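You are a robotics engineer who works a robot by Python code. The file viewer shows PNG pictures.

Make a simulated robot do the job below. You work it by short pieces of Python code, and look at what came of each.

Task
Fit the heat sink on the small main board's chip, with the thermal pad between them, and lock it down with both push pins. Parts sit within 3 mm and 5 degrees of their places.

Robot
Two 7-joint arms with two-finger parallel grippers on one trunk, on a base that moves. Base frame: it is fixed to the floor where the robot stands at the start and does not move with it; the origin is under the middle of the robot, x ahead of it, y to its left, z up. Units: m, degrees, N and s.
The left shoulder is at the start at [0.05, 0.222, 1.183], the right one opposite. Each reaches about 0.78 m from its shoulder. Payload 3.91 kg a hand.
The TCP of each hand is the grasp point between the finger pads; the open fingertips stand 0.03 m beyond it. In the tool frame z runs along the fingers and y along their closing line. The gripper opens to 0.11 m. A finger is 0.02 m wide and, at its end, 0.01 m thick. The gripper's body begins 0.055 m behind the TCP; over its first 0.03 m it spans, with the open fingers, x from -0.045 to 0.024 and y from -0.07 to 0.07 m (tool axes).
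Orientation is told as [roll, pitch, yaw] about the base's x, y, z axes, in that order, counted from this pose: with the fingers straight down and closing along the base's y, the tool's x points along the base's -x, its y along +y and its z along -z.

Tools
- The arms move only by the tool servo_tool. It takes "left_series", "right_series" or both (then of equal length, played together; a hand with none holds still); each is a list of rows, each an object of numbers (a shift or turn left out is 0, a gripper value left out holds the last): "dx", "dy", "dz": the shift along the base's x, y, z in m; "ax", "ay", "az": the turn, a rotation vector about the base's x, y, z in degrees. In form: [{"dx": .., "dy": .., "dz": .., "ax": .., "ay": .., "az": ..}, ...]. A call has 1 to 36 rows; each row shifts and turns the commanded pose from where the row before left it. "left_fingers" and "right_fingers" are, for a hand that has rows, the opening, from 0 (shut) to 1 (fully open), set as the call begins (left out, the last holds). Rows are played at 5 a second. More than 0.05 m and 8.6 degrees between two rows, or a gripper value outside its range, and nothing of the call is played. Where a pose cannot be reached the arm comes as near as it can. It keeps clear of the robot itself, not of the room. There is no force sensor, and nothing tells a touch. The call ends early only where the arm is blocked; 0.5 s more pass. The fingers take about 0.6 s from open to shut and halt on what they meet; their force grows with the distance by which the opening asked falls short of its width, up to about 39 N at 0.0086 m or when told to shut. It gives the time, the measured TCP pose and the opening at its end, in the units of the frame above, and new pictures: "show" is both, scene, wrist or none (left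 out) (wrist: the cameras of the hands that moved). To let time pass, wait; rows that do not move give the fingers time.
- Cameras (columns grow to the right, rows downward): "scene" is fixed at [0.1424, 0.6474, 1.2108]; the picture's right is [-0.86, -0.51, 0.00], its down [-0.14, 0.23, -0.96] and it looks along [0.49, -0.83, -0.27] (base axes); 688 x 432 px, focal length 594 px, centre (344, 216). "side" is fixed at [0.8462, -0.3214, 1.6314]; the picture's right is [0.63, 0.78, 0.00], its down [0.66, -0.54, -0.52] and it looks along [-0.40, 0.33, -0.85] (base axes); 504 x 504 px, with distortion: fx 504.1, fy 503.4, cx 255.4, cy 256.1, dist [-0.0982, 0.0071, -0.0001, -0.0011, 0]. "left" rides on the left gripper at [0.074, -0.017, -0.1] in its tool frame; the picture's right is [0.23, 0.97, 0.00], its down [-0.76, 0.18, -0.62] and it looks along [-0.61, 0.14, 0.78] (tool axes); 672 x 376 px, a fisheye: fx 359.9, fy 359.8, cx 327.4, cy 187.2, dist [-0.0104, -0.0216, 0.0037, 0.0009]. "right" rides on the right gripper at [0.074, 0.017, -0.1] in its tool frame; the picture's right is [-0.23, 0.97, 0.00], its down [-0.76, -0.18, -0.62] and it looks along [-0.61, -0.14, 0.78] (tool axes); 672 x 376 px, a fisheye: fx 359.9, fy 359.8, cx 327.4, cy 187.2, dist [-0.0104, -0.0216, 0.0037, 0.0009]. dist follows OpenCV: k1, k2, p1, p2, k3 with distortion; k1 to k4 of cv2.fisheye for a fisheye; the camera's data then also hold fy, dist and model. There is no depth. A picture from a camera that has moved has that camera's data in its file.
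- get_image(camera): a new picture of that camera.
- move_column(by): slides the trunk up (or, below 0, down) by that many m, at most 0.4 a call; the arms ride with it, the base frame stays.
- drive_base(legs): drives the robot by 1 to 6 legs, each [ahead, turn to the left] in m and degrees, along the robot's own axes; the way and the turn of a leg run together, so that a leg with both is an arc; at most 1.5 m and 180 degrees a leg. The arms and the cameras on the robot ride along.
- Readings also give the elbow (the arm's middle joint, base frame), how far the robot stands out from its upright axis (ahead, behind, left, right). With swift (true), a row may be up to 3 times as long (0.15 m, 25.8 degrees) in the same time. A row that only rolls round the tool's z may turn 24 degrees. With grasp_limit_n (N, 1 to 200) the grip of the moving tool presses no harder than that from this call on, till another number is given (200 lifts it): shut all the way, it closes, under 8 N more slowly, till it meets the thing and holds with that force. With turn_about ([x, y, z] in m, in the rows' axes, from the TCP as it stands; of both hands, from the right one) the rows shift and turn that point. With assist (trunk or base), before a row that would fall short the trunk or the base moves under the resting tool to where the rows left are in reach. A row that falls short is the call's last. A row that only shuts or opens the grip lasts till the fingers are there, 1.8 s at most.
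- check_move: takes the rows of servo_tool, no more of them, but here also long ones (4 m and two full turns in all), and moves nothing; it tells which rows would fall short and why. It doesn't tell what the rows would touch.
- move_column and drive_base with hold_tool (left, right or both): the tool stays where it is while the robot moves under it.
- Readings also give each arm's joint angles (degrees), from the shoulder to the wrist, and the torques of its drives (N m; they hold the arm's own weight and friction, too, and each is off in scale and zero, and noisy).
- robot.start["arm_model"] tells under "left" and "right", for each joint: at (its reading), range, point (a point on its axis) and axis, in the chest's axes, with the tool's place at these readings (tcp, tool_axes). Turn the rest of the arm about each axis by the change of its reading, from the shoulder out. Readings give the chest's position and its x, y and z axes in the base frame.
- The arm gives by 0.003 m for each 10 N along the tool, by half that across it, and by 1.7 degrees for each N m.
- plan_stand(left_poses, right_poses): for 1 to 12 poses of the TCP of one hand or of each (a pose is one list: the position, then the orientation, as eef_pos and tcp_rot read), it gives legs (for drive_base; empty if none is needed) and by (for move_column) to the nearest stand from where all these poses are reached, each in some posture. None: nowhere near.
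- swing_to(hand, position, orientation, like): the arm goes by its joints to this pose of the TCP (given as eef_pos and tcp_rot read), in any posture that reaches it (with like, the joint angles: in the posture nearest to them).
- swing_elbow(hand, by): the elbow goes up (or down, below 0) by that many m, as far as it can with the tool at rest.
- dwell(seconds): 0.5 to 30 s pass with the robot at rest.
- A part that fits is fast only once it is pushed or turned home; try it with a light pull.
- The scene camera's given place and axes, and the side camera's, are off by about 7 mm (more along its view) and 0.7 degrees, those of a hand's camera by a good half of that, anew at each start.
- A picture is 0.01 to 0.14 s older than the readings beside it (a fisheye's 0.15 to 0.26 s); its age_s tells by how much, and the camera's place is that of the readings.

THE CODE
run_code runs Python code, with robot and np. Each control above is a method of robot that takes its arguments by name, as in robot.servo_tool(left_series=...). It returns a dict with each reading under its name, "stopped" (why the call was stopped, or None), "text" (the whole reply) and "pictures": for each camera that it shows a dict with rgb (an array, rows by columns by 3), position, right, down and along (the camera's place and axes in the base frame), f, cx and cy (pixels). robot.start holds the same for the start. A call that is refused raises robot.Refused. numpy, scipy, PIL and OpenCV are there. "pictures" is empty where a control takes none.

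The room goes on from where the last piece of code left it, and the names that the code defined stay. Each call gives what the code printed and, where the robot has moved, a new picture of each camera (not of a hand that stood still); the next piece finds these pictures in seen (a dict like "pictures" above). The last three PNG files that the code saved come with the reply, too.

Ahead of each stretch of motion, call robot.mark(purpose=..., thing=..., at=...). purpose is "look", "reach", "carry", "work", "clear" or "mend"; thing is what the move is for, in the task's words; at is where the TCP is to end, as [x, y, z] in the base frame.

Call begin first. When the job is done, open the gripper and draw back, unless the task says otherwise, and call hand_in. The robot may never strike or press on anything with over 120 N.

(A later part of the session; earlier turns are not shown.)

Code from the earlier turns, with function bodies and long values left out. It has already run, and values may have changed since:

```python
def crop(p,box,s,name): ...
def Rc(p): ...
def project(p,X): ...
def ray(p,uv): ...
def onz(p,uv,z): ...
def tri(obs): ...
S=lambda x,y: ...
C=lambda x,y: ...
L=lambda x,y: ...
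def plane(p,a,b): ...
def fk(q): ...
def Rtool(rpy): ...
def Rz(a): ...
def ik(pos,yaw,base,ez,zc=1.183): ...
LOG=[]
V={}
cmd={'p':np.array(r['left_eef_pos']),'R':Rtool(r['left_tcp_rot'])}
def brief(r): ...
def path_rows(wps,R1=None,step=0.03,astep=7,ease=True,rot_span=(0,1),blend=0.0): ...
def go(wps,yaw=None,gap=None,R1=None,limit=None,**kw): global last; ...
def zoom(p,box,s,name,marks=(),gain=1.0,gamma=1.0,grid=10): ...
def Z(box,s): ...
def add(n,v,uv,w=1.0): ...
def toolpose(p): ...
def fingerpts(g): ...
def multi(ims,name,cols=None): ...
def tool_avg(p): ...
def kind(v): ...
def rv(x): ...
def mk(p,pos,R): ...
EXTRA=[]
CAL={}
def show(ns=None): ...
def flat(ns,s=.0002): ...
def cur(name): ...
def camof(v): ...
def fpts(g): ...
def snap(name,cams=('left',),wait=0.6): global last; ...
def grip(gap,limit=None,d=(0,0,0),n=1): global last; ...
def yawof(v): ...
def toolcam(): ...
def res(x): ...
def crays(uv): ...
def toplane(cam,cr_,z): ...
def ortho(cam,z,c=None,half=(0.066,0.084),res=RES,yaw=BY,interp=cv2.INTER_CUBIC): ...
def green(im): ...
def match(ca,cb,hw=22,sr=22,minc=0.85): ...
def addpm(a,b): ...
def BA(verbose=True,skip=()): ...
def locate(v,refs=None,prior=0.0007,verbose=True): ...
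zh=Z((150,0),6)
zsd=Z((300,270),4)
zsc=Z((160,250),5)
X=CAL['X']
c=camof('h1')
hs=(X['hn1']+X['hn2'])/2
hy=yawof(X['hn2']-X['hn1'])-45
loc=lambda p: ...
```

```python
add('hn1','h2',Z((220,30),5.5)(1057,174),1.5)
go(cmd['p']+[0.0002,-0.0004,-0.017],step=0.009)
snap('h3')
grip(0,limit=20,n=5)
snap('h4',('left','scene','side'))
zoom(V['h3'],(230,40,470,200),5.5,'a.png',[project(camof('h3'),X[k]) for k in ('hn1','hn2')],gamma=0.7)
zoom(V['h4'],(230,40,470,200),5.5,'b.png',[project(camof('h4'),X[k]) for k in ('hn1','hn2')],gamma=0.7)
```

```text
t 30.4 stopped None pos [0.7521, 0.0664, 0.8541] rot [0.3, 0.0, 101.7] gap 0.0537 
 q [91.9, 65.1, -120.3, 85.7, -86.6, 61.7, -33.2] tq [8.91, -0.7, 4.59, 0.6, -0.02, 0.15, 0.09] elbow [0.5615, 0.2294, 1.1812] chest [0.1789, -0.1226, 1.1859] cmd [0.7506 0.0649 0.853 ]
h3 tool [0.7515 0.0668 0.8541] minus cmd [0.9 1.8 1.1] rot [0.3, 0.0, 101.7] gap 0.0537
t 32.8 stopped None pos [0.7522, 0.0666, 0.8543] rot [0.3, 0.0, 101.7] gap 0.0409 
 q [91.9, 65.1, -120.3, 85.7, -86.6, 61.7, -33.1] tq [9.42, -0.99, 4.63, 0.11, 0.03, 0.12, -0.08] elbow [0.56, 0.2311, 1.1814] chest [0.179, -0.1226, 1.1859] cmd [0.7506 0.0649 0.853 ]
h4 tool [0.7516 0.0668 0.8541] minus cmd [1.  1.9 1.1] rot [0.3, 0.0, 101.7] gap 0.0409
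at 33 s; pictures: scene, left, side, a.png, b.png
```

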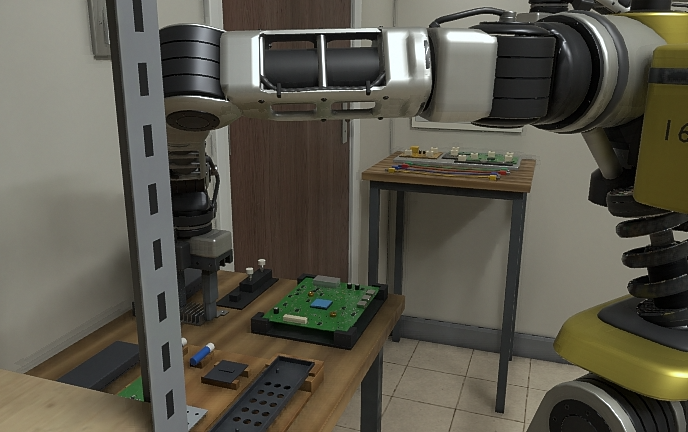

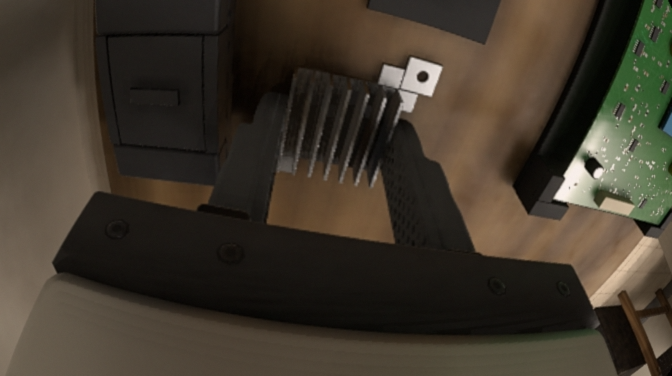

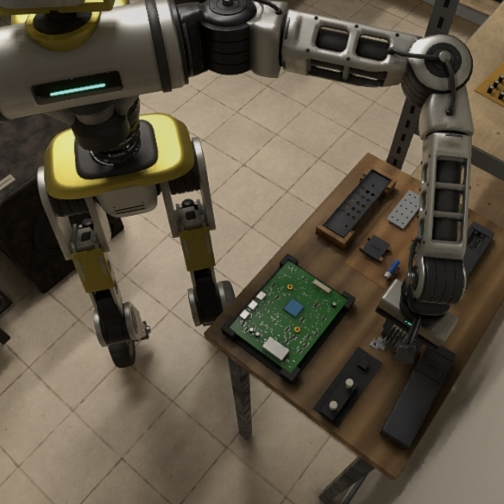

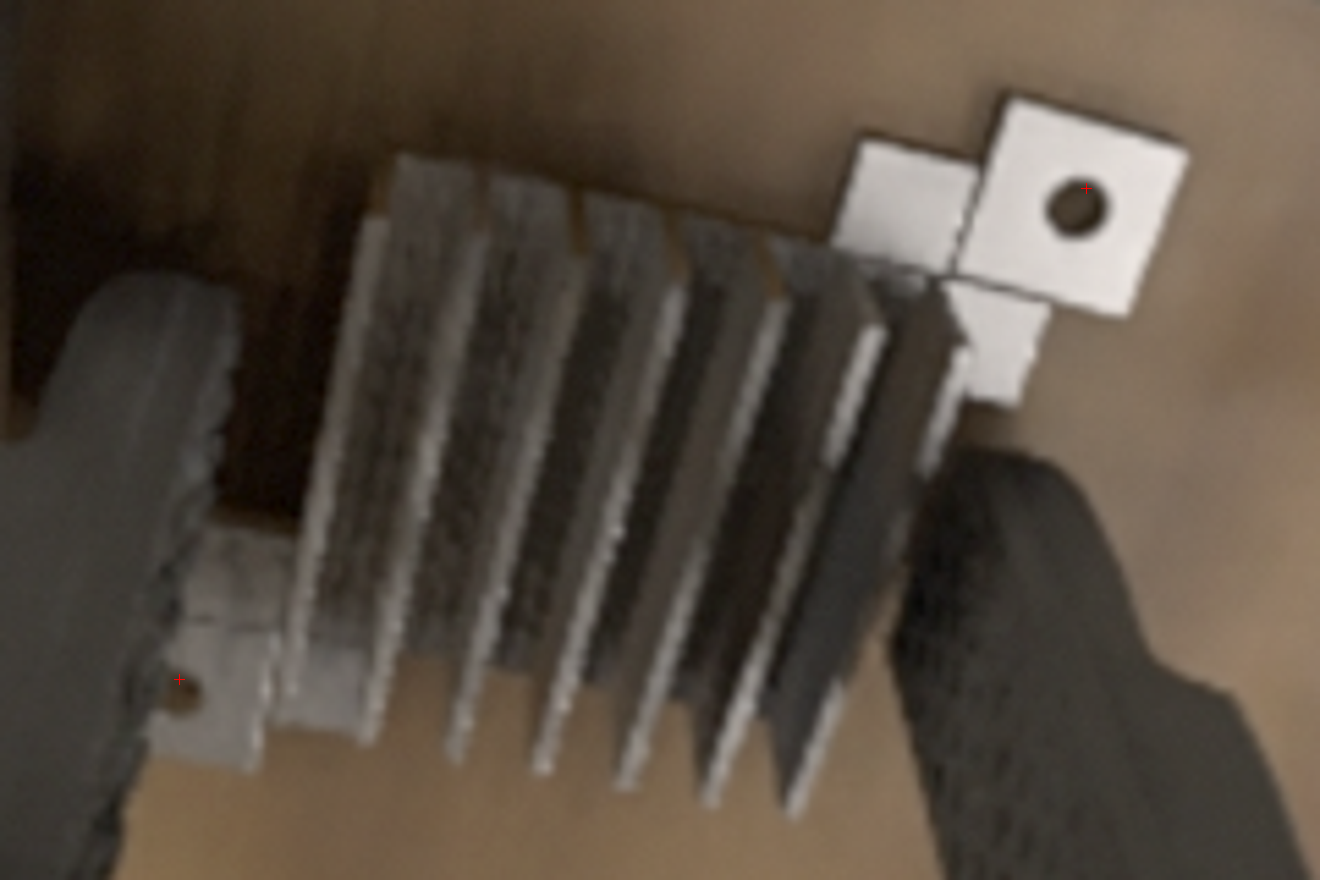

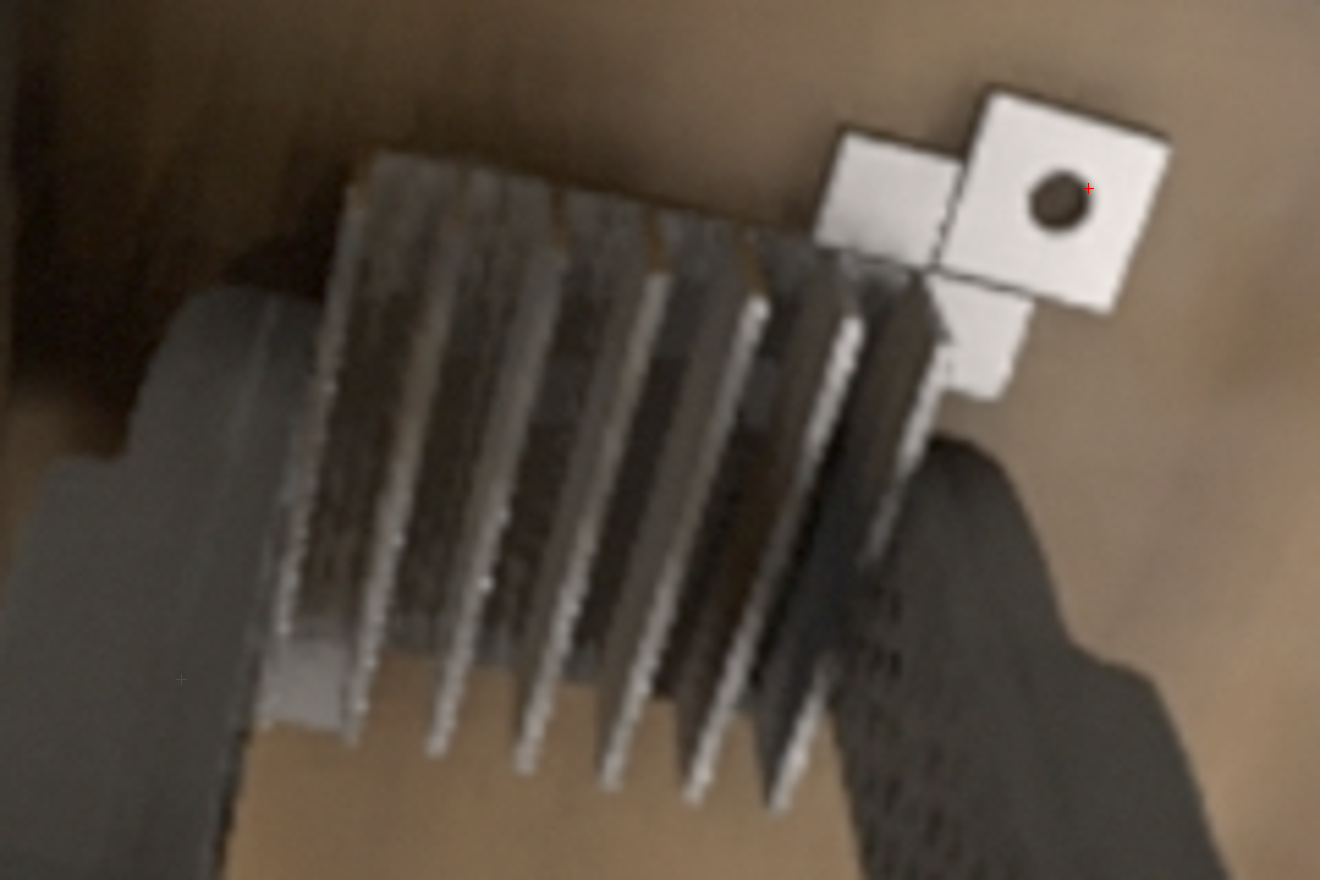

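```python
zq=Z((230,40),5.5)
add('hn1','h3',zq(1078,208),1.5);add('hn2','h3',zq(177,695),1.0)
BA(False); X=CAL['X']
t,R=CAL['T']['h3']; print('h3',t,[R.T@(X[k]-t) for k in('hn1','hn2')])
def intool(uv,zt):
    c=toolcam(); d=ray(c,uv); return c['position']+d*(zt-c['position'][2])/d[2]
e1=R.T@(X['hn1']-t); e2=R.T@(X['hn2']-t); print('yaw in tool before closing',yawof(e1-e2))
n1=intool(zq(1060,202),e1[2]); print('near hole in tool',n1)
chip=(X['holeA']+X['holeB'])/2; by=yawof(X['holeB']-X['holeA'])+45
hsT=n1-np.array([0.02895,0.02895,0]); print(hsT,by)
tg=chip-Rtool([0,0,by])@[hsT[0],hsT[1],0]; tg[2]=0.878; print(tg)
robot.mark(purpose='carry',thing='heat sink',at=list(map(float,tg)))
go([cmd['p']+[0,0,0.08],tg+[0,0,0.056],tg+[0,0,0.014]],yaw=by,blend=0.035,step=0.025,astep=8.4,rot_span=(0.15,0.88))
snap('s1',('left','scene','side')); t,R=locate('s1')
print('err',t-tg)
zoom(V['s1'],(230,40,470,200),5.5,'a.png',[project(camof('s1'),X[k]) for k in ('holeA','holeB')],gamma=0.7)
zoom(V['s1_scene'],(280,260,360,330),13,'b.png',gamma=0.7)
```

```text
h3 [0.7517 0.0654 0.854 ] [array([0.0295, 0.0303, 0.0323]), array([-0.0283, -0.0276,  0.032 ])]
yaw in tool before closing 45.07549316975751
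near hole in tool [0.0295 0.0288 0.0323]
[ 0.0006 -0.0001  0.0323] 12.249803571683714
[ 0.5958 -0.0381  0.878 ]
t 38.1 stopped None pos [0.5974, -0.0381, 0.8927] rot [0.0, -0.1, 12.4] gap 0.0409 
 q [98.1, 63.4, -122.3, 123.8, -101.5, 67.3, -80.1] tq [7.74, -1.42, 3.94, 1.45, -0.07, 0.12, -0.07] elbow [0.5682, 0.2247, 1.1966] chest [0.1775, -0.1241, 1.187] cmd [ 0.5958 -0.0381  0.892 ]
s1 tool [ 0.597  -0.0387  0.8931] minus cmd [ 1.2 -0.6  1.1] rot [0.0, -0.1, 12.4] gap 0.0409
s1 n 149 med px 0.07 T [ 0.5969 -0.038   0.8932] rpy [-0.02 -0.11 12.39] d [-0.2  0.7  0.1] minus cmd [1.1 0.2 1.2]
err [0.0011 0.0002 0.0152]
at 39 s; pictures: scene, left, side, a.png, b.png
```

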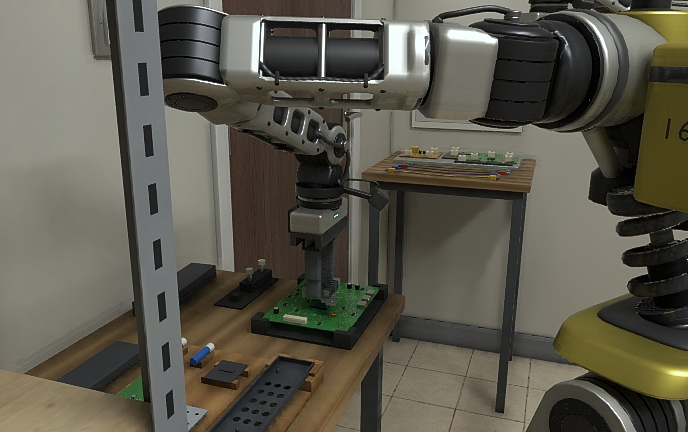

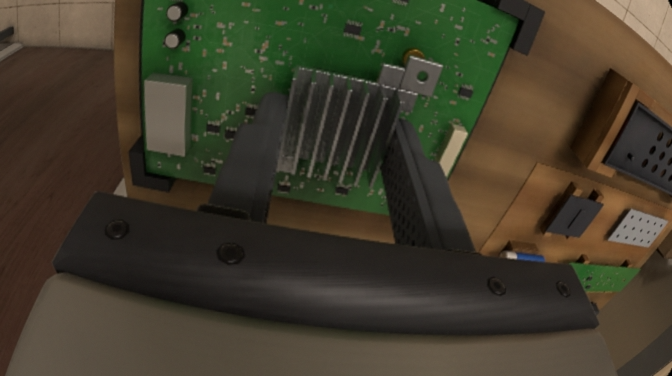

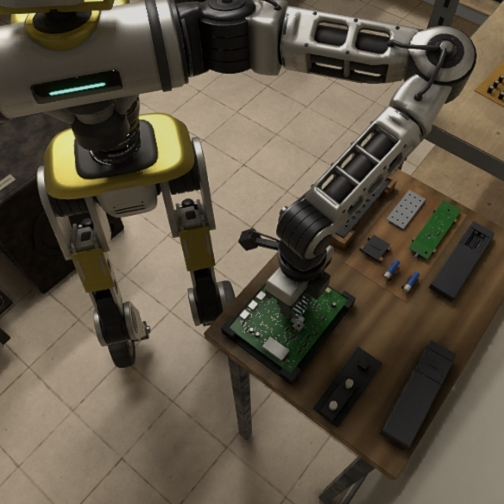

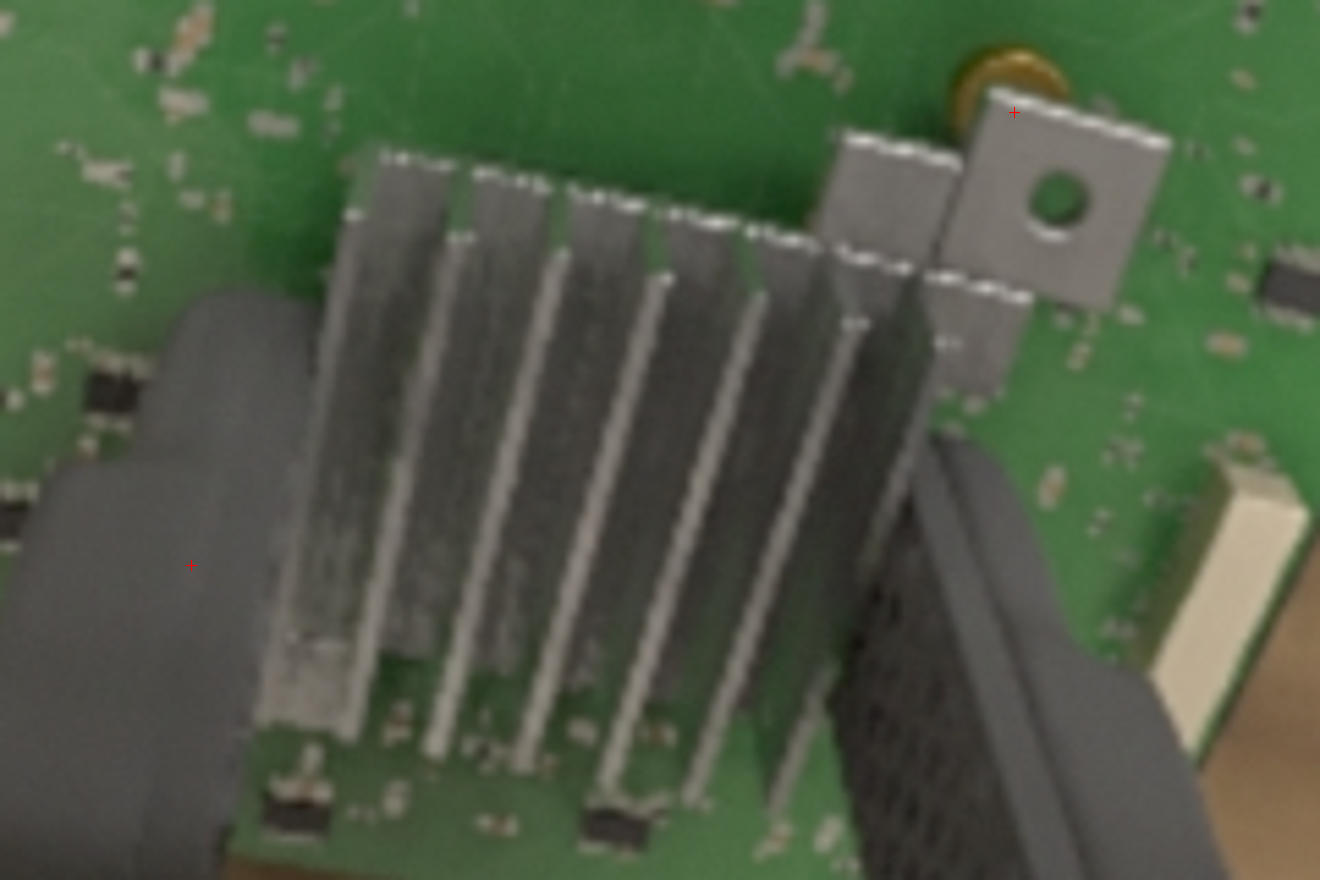

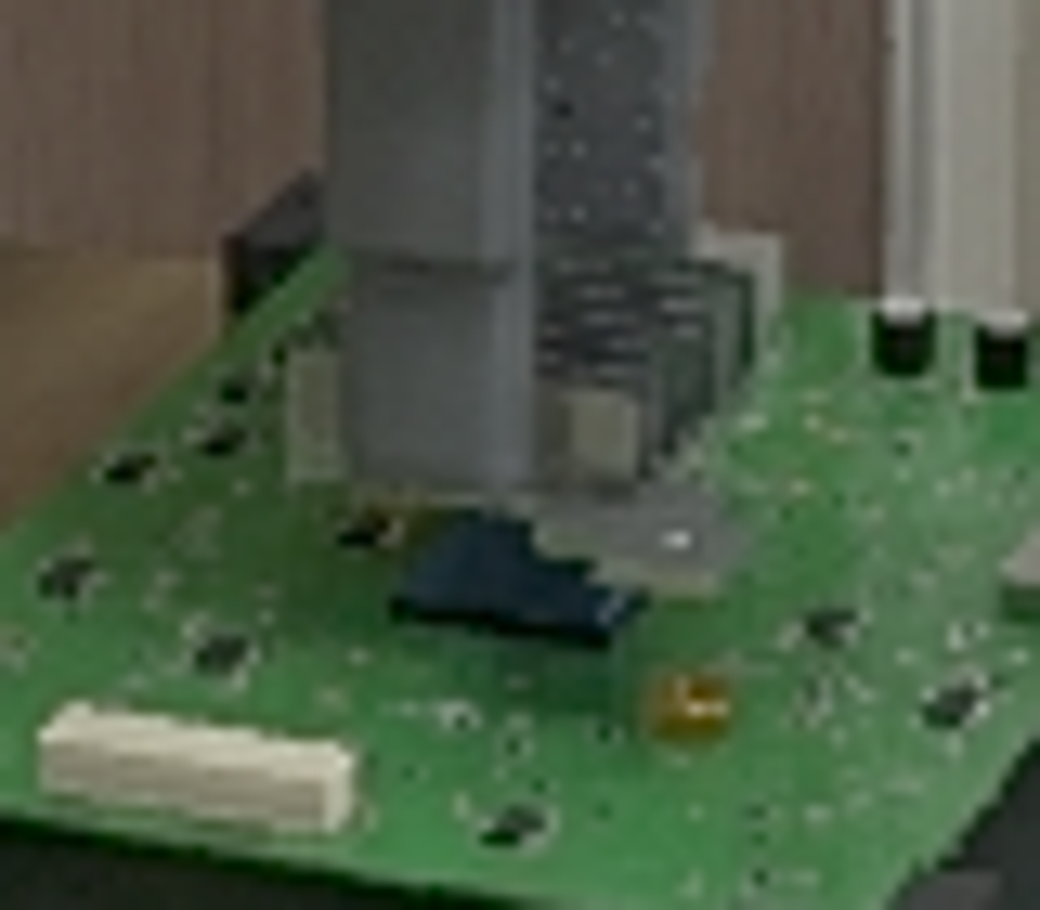

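```python
n1=intool(zq(1059,202),0.0323); n2=n1-np.array([0.05785,0.0579,0.0003]); hsT=(n1+n2)/2
def hserr(v):
    t,R=CAL['T'][v]; a=t+R@n1-X['holeA']; b=t+R@n2-X['holeB']; print(v,'A err mm',(a*1e3).round(2),'B err mm',(b*1e3).round(2)); return (a+b)/2
e=hserr('s1')
go(cmd['p']+[-e[0]*0.8,-e[1]*0.8,-0.012],yaw=by-0.1,step=0.005)
snap('s2',('left','scene')); locate('s2'); e=hserr('s2')
zoom(V['s2'],(370,35,470,125),10,'a.png',[project(camof('s2'),X[k]) for k in ('holeA','holeB')],gamma=0.7)
zoom(V['s2_scene'],(280,260,360,330),13,'b.png',gamma=0.7)
```

```text
s1 A err mm [ 1.18  0.   17.94] B err mm [ 1.16  0.22 18.38]
t 39.8 stopped None pos [0.5963, -0.0378, 0.8815] rot [0.0, -0.1, 12.4] gap 0.0409 
 q [96.3, 62.5, -122.8, 123.0, -103.2, 65.9, -79.4] tq [7.99, -1.39, 3.51, 1.29, -0.04, 0.01, 0.03] elbow [0.5665, 0.2194, 1.1947] chest [0.1774, -0.1241, 1.187] cmd [ 0.5948 -0.0382  0.88  ]
s2 tool [ 0.5956 -0.0388  0.8813] minus cmd [ 0.8 -0.5  1.3] rot [0.0, -0.1, 12.4] gap 0.0409
s2 n 159 med px 0.06 T [ 0.5961 -0.0387  0.8814] rpy [ 0.01 -0.11 12.39] d [0.4 0.  0.1] minus cmd [ 1.2 -0.5  1.4]
s2 A err mm [ 0.39 -0.74  6.08] B err mm [ 0.36 -0.53  6.5 ]
at 40 s; pictures: scene, left, side, a.png, b.png
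```

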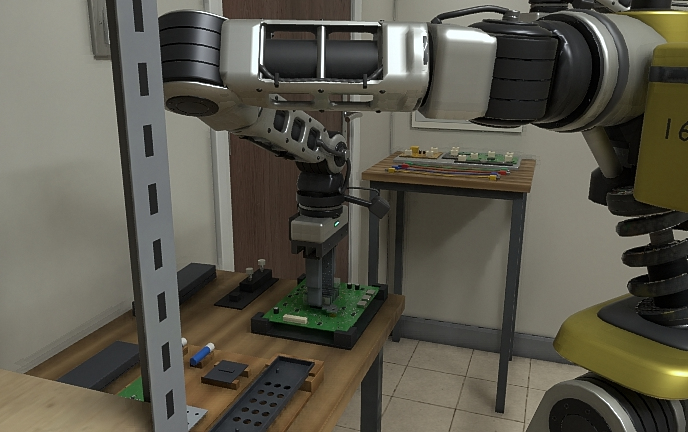

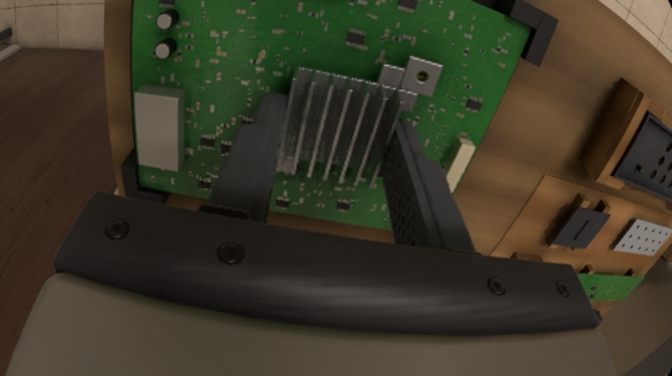

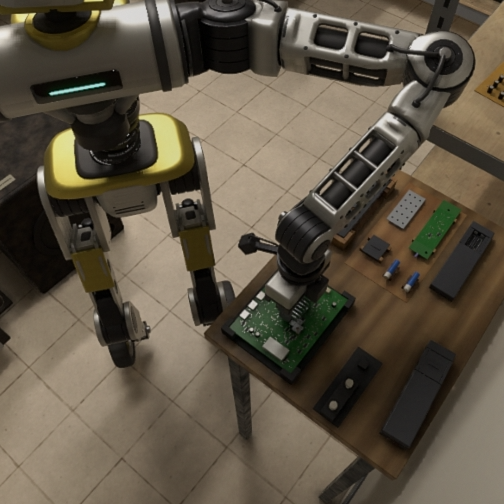

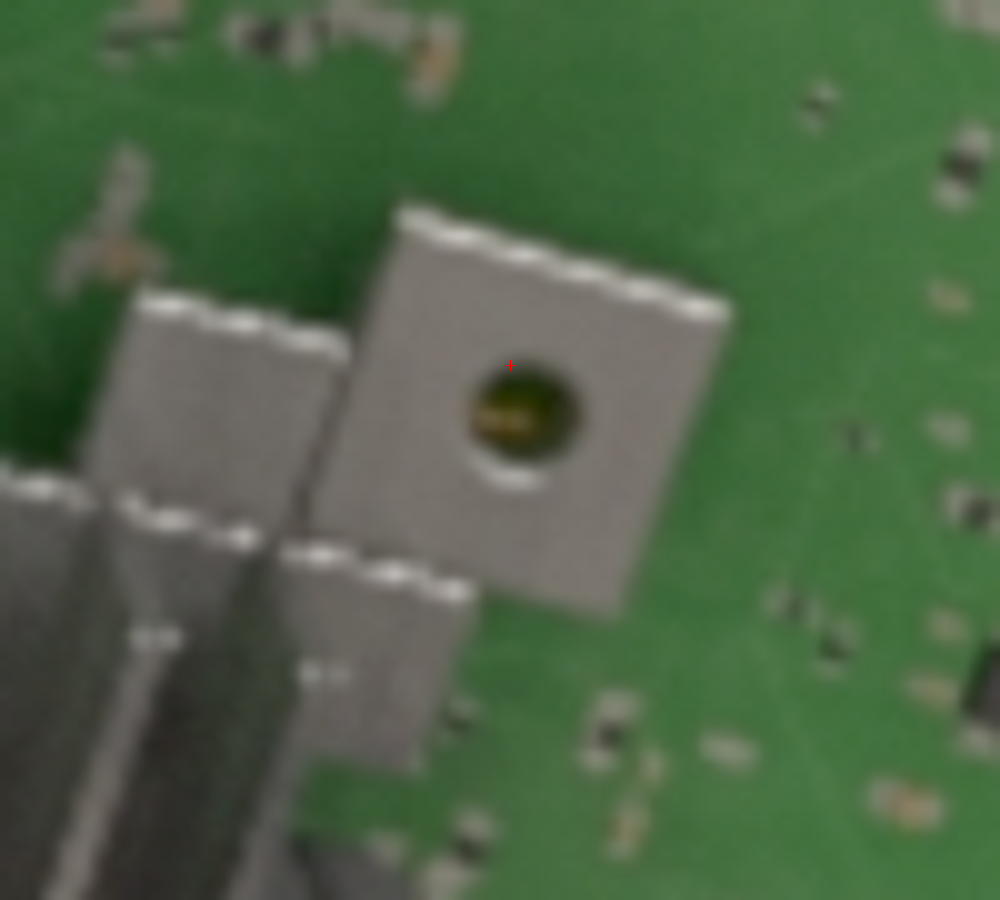

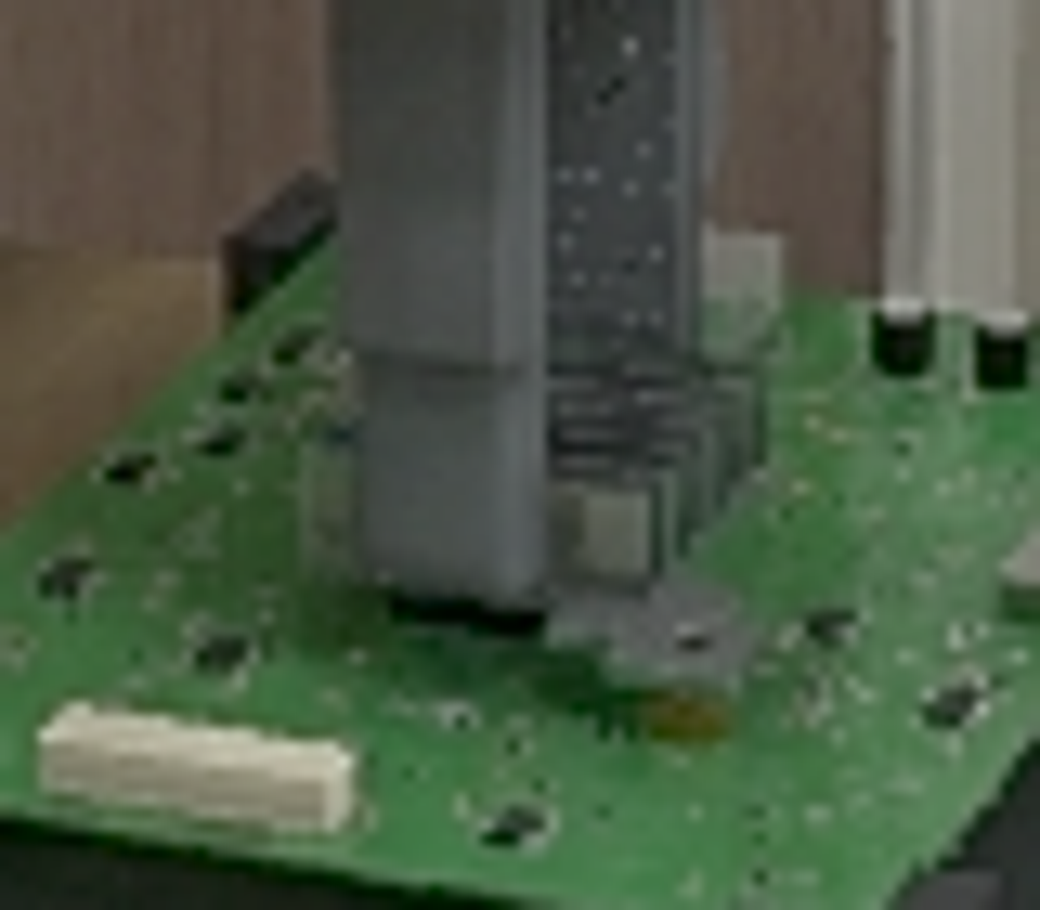

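```python
go(cmd['p']+[-0.0004,0.0007,-0.0025],step=0.002)
snap('s3'); locate('s3'); e=hserr('s3')
zoom(V['s3'],(370,35,470,125),10,'a.png',[project(camof('s3'),X[k]) for k in ('holeA','holeB')],gamma=0.7)
```

```text
t 41.0 stopped None pos [0.5959, -0.0387, 0.8794] rot [0.0, -0.2, 12.5] gap 0.0409 
 q [96.1, 62.6, -122.9, 123.0, -103.5, 65.7, -79.4] tq [7.04, -0.49, 3.71, 1.96, -0.04, -0.05, -0.04] elbow [0.5651, 0.2205, 1.1922] chest [0.1773, -0.124, 1.187] cmd [ 0.5944 -0.0375  0.8775]
s3 tool [ 0.5955 -0.0385  0.8792] minus cmd [ 1.1 -0.9  1.7] rot [0.0, -0.1, 12.4] gap 0.0409
s3 n 160 med px 0.08 T [ 0.5956 -0.0378  0.8798] rpy [ 0.02 -0.11 12.41] d [0.1 0.7 0.6] minus cmd [ 1.2 -0.3  2.3]
s3 A err mm [-0.08  0.18  4.51] B err mm [-0.09  0.42  4.92]
at 42 s; pictures: scene, side, a.png
```

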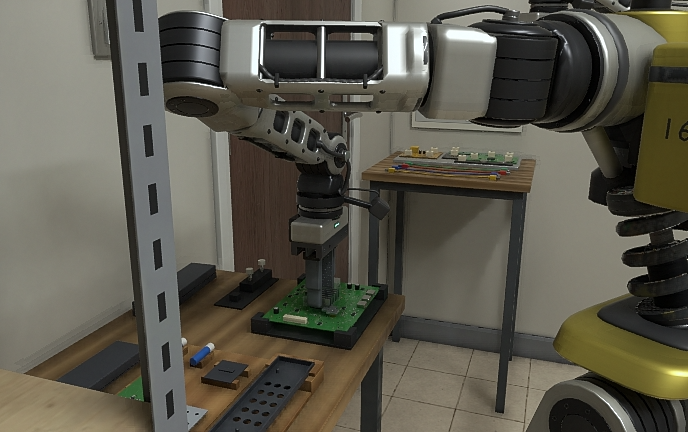

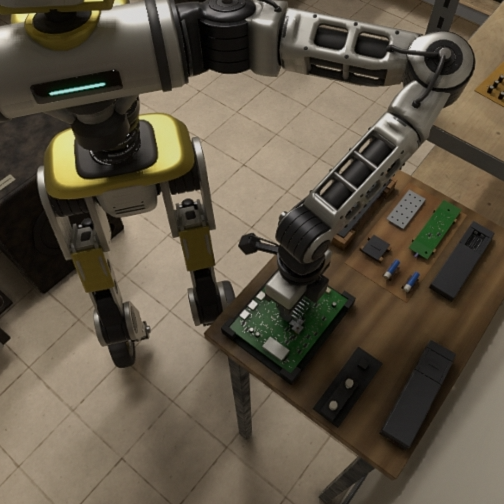

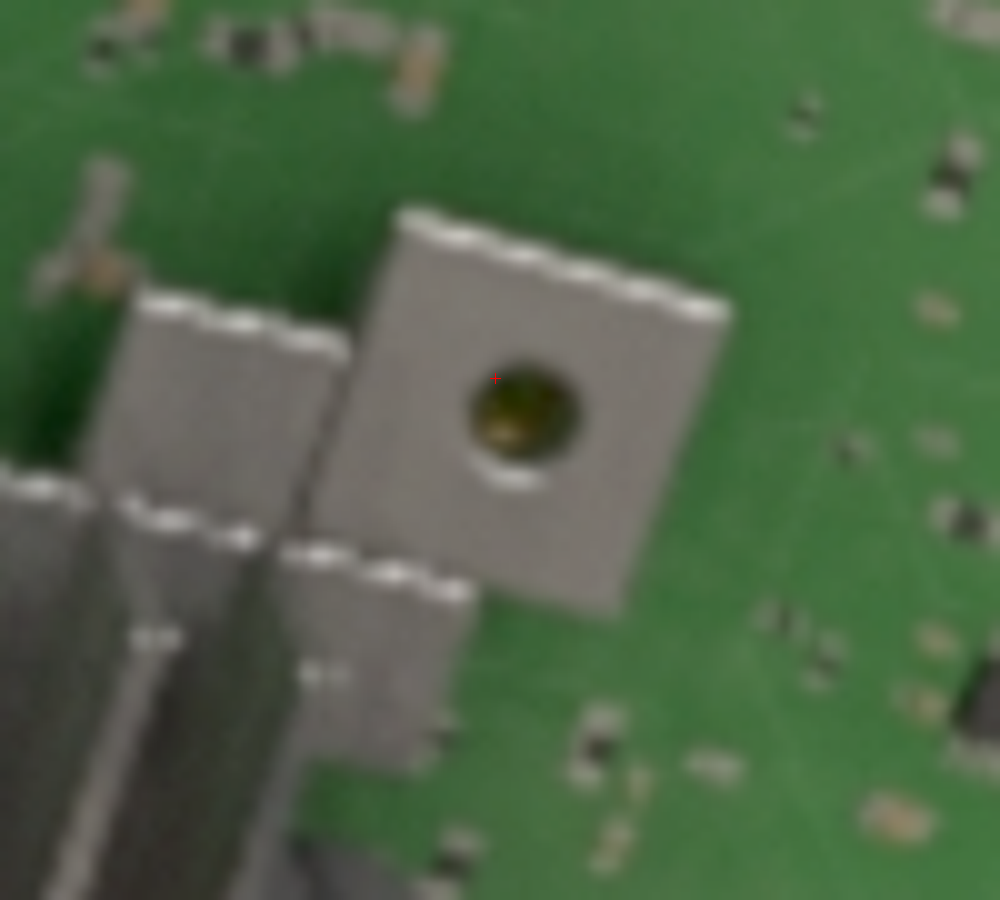

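```python
go(cmd['p']+[0.0,-0.0002,-0.0025],step=0.002)
snap('s4',('left','scene')); locate('s4'); e=hserr('s4')
zoom(V['s4'],(370,35,470,125),10,'a.png',[project(camof('s4'),X[k]) for k in ('holeA','holeB')],gamma=0.7)
zoom(V['s4_scene'],(280,260,360,330),13,'b.png',gamma=0.7)
```

```text
t 42.2 stopped None pos [0.5951, -0.0376, 0.8787] rot [0.1, -0.1, 12.4] gap 0.0409 
 q [95.9, 62.5, -122.9, 122.8, -103.4, 65.6, -79.5] tq [6.71, -2.17, 4.13, 1.36, -0.03, -0.04, -0.2] elbow [0.5676, 0.221, 1.1905] chest [0.1772, -0.124, 1.187] cmd [ 0.5944 -0.0377  0.875 ]
s4 tool [ 0.5953 -0.0377  0.8788] minus cmd [0.8 0.  3.8] rot [0.1, 0.0, 12.4] gap 0.0409
s4 n 166 med px 0.09 T [ 0.5957 -0.0379  0.8787] rpy [ 0.12 -0.   12.38] d [ 0.4 -0.2 -0.1] minus cmd [ 1.2 -0.2  3.7]
s4 A err mm [-0.09  0.18  3.57] B err mm [-0.13  0.37  3.77]
at 43 s; pictures: scene, side, a.png, b.png
```

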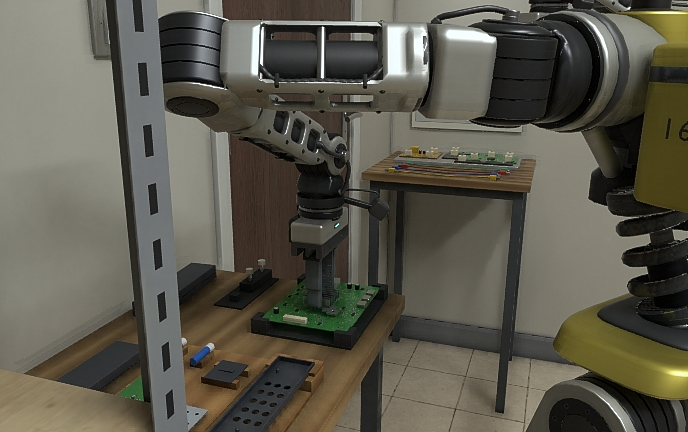

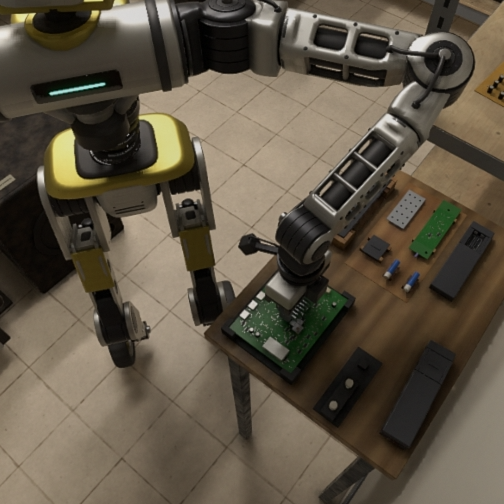

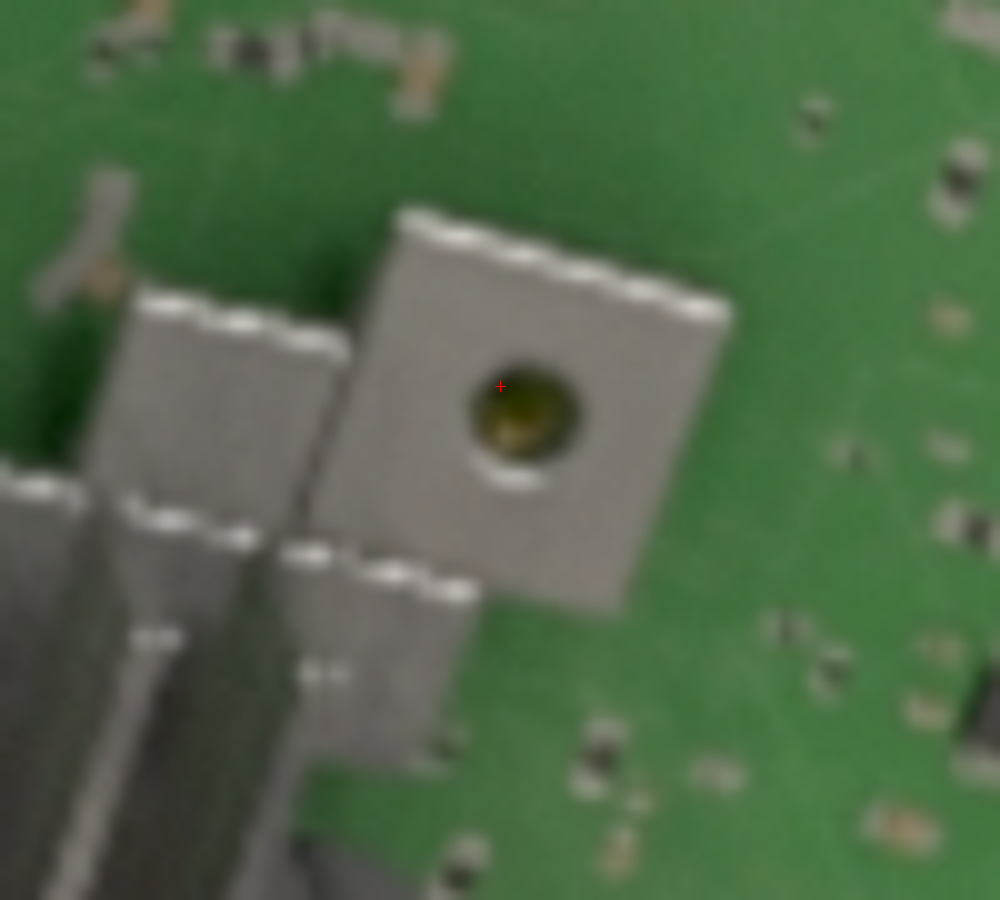

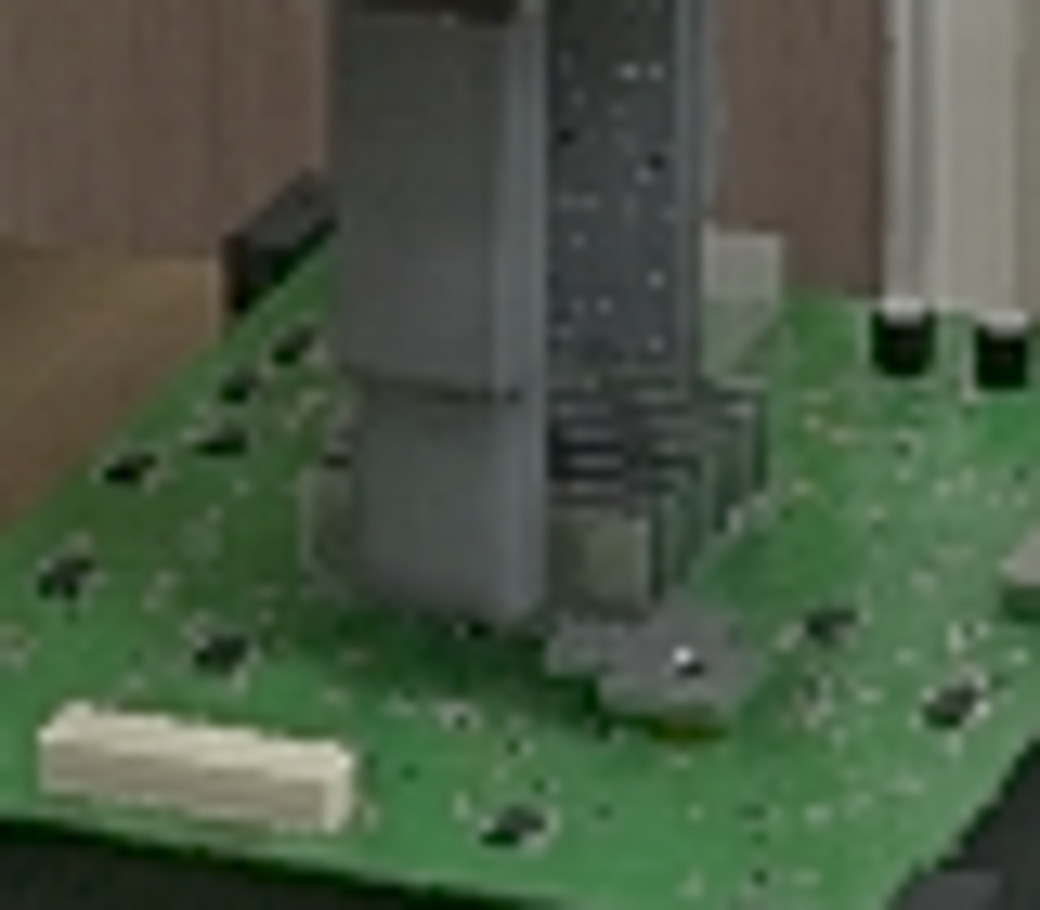

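```python
robot.mark(purpose='clear',thing='heat sink',at=[0.5957,-0.038,0.879])
grip(0.060,d=(0,0,0.002),n=3)
snap('s5',('left','scene','side')); locate('s5')
c=camof('s5')
zoom(V['s5'],(230,40,470,200),5.5,'a.png',[project(c,X[k]+[0,0,0.0036]) for k in ('holeA','holeB')],gamma=0.7)
zoom(V['s5_scene'],(280,260,360,330),13,'b.png',gamma=0.7)
```

```text
t 43.5 stopped None pos [0.5949, -0.0375, 0.879] rot [0.2, -0.1, 12.4] gap 0.0602 
 q [96.0, 62.5, -122.8, 122.9, -103.3, 65.7, -79.5] tq [7.75, -0.76, 4.29, 1.87, -0.01, 0.08, 0.0] elbow [0.5676, 0.2234, 1.1931] chest [0.1773, -0.124, 1.187] cmd [ 0.5944 -0.0377  0.877 ]
s5 tool [ 0.5952 -0.0377  0.8793] minus cmd [0.7 0.1 2.3] rot [0.1, -0.1, 12.4] gap 0.0602
s5 n 130 med px 0.08 T [ 0.5956 -0.0379  0.8793] rpy [ 0.14 -0.05 12.39] d [ 0.4 -0.2 -0.1] minus cmd [ 1.1 -0.1  2.3]
at 44 s; pictures: scene, left, side, a.png, b.png
```

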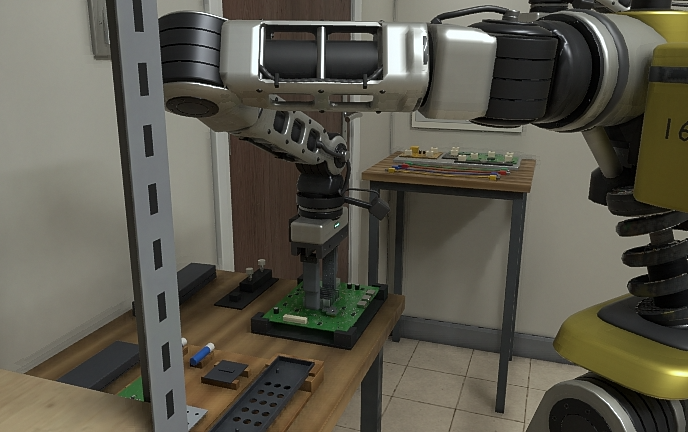

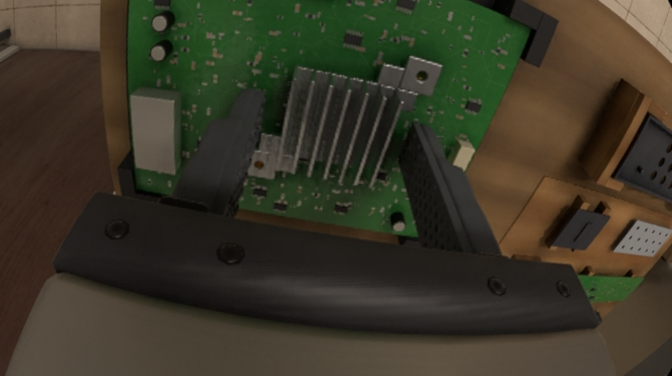

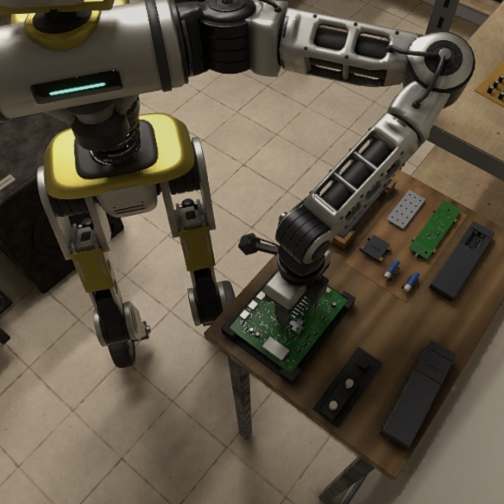

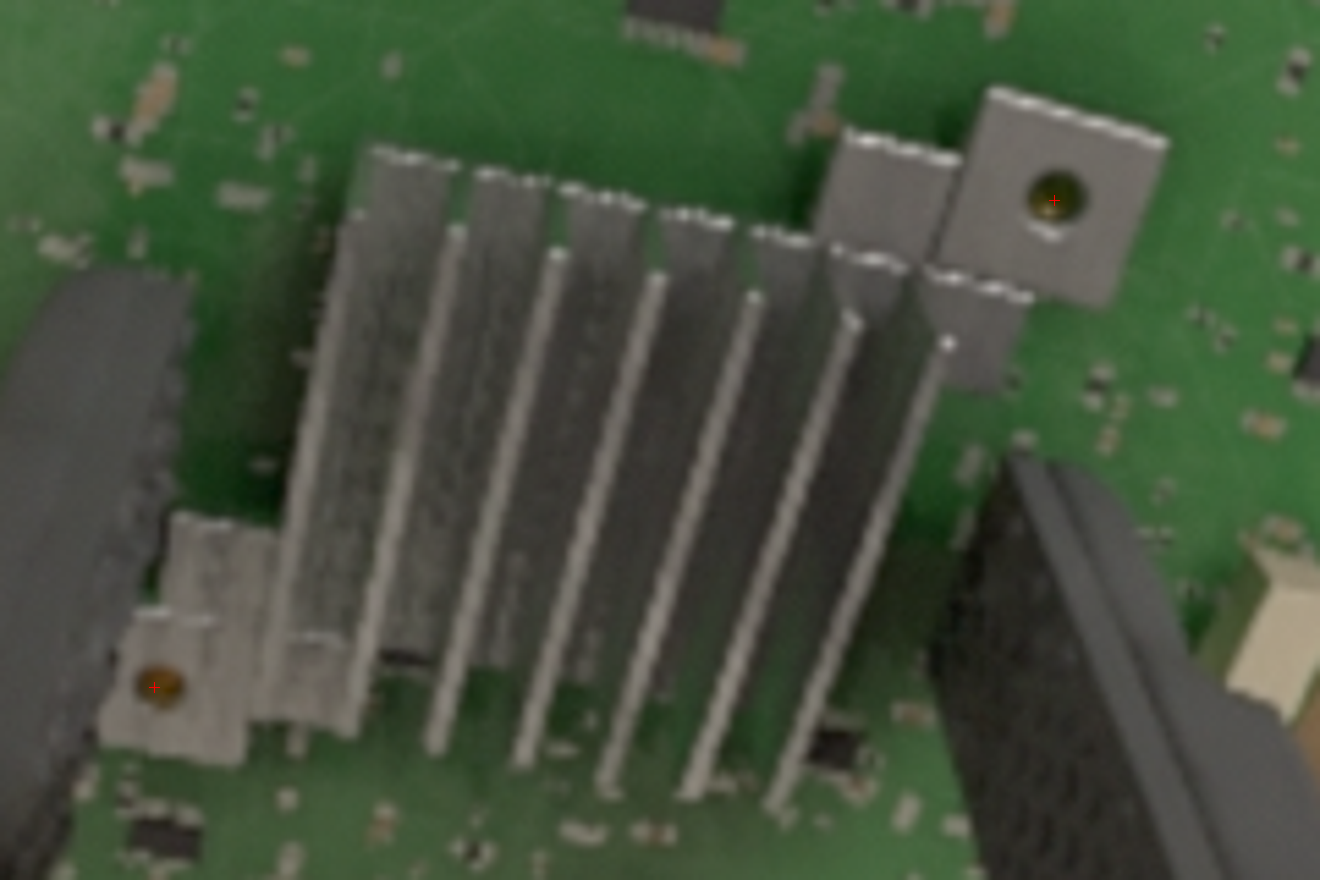

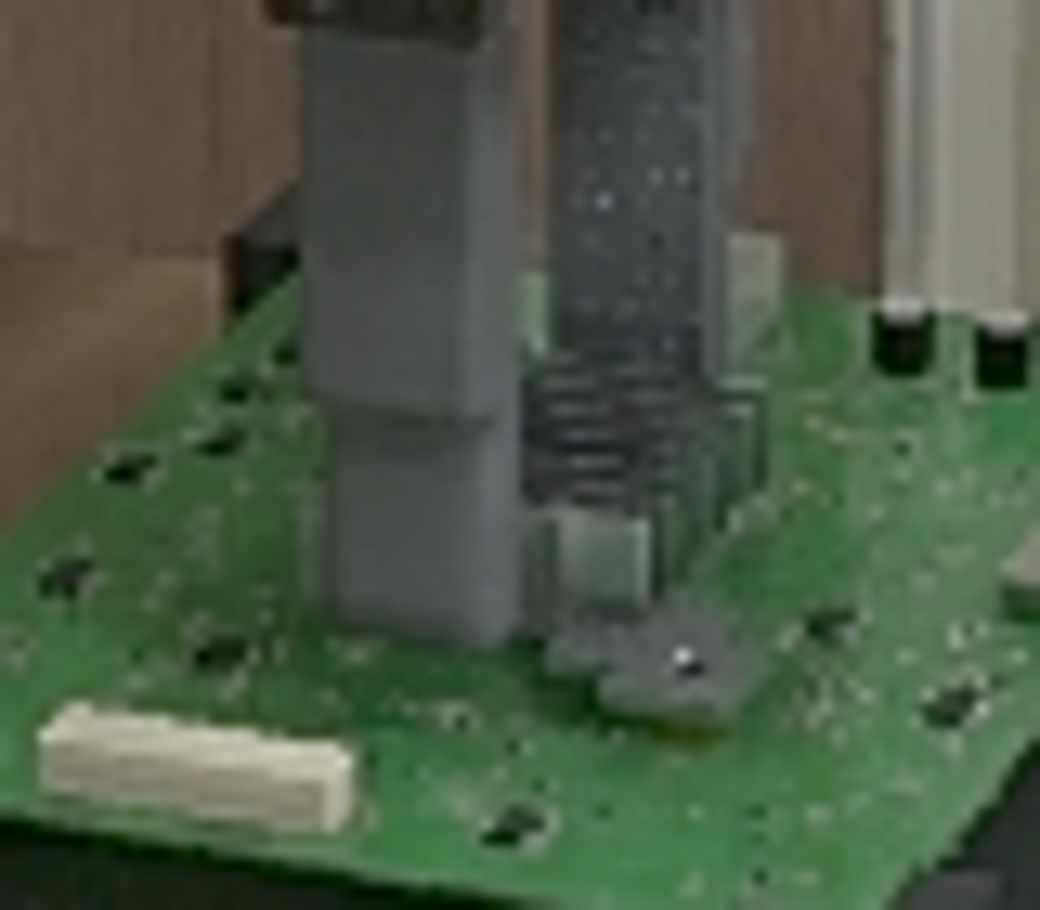

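```python
PY=yawof(X['holeB']-X['holeA']); p1=X['pin1'].copy(); print(PY,p1,X['pin2'])
robot.mark(purpose='reach',thing='first push pin',at=[float(p1[0]),float(p1[1]),0.88])
c0=cmd['p'].copy()
rows,end=path_rows([c0+[0,0,0.06],[p1[0],p1[1],0.935],[p1[0],p1[1],0.897]],Rtool([0,0,PY]),blend=0.03,step=0.03,astep=8.4,rot_span=(0.18,0.9))
# first rows rise with the fingers still wide; they narrow once above the fins
k=int(np.argmax(np.cumsum([r_['dz'] for r_ in rows])>0.028))+1; print(k,len(rows))
robot.servo_tool(left_series=rows[:k])
last=robot.servo_tool(left_series=rows[k:],left_fingers=0.028/0.11); cmd['p']=end;cmd['R']=Rtool([0,0,PY]); brief(last)
snap('p1',('left','scene','side'))
print('err',cur('p1')[0]-p1)
zoom(V['p1'],(220,60,420,200),6.5,'a.png',[project(camof('p1'),X[k]) for k in ('pin1','pin2')],gamma=0.7)
```

```text
-32.750196428316286 [ 0.7536 -0.0623  0.8579] [ 0.763  -0.1058  0.8579]
3 13
t 47.8 stopped None pos [0.756, -0.062, 0.8975] rot [-0.1, -0.3, -32.6] gap 0.0283 
 q [96.0, 48.7, -117.4, 84.3, -83.4, 67.5, -153.7] tq [11.73, -1.34, 4.63, -0.03, -0.03, 0.1, -0.11] elbow [0.6038, 0.1568, 1.1952] chest [0.177, -0.1233, 1.1805] cmd [ 0.7536 -0.0623  0.897 ]
p1 tool [ 0.7553 -0.0631  0.8975] minus cmd [ 1.7 -0.8  0.5] rot [-0.1, -0.3, -32.6] gap 0.0283
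err [ 0.0017 -0.0008  0.0395]
at 48 s; pictures: scene, left, side, a.png
```

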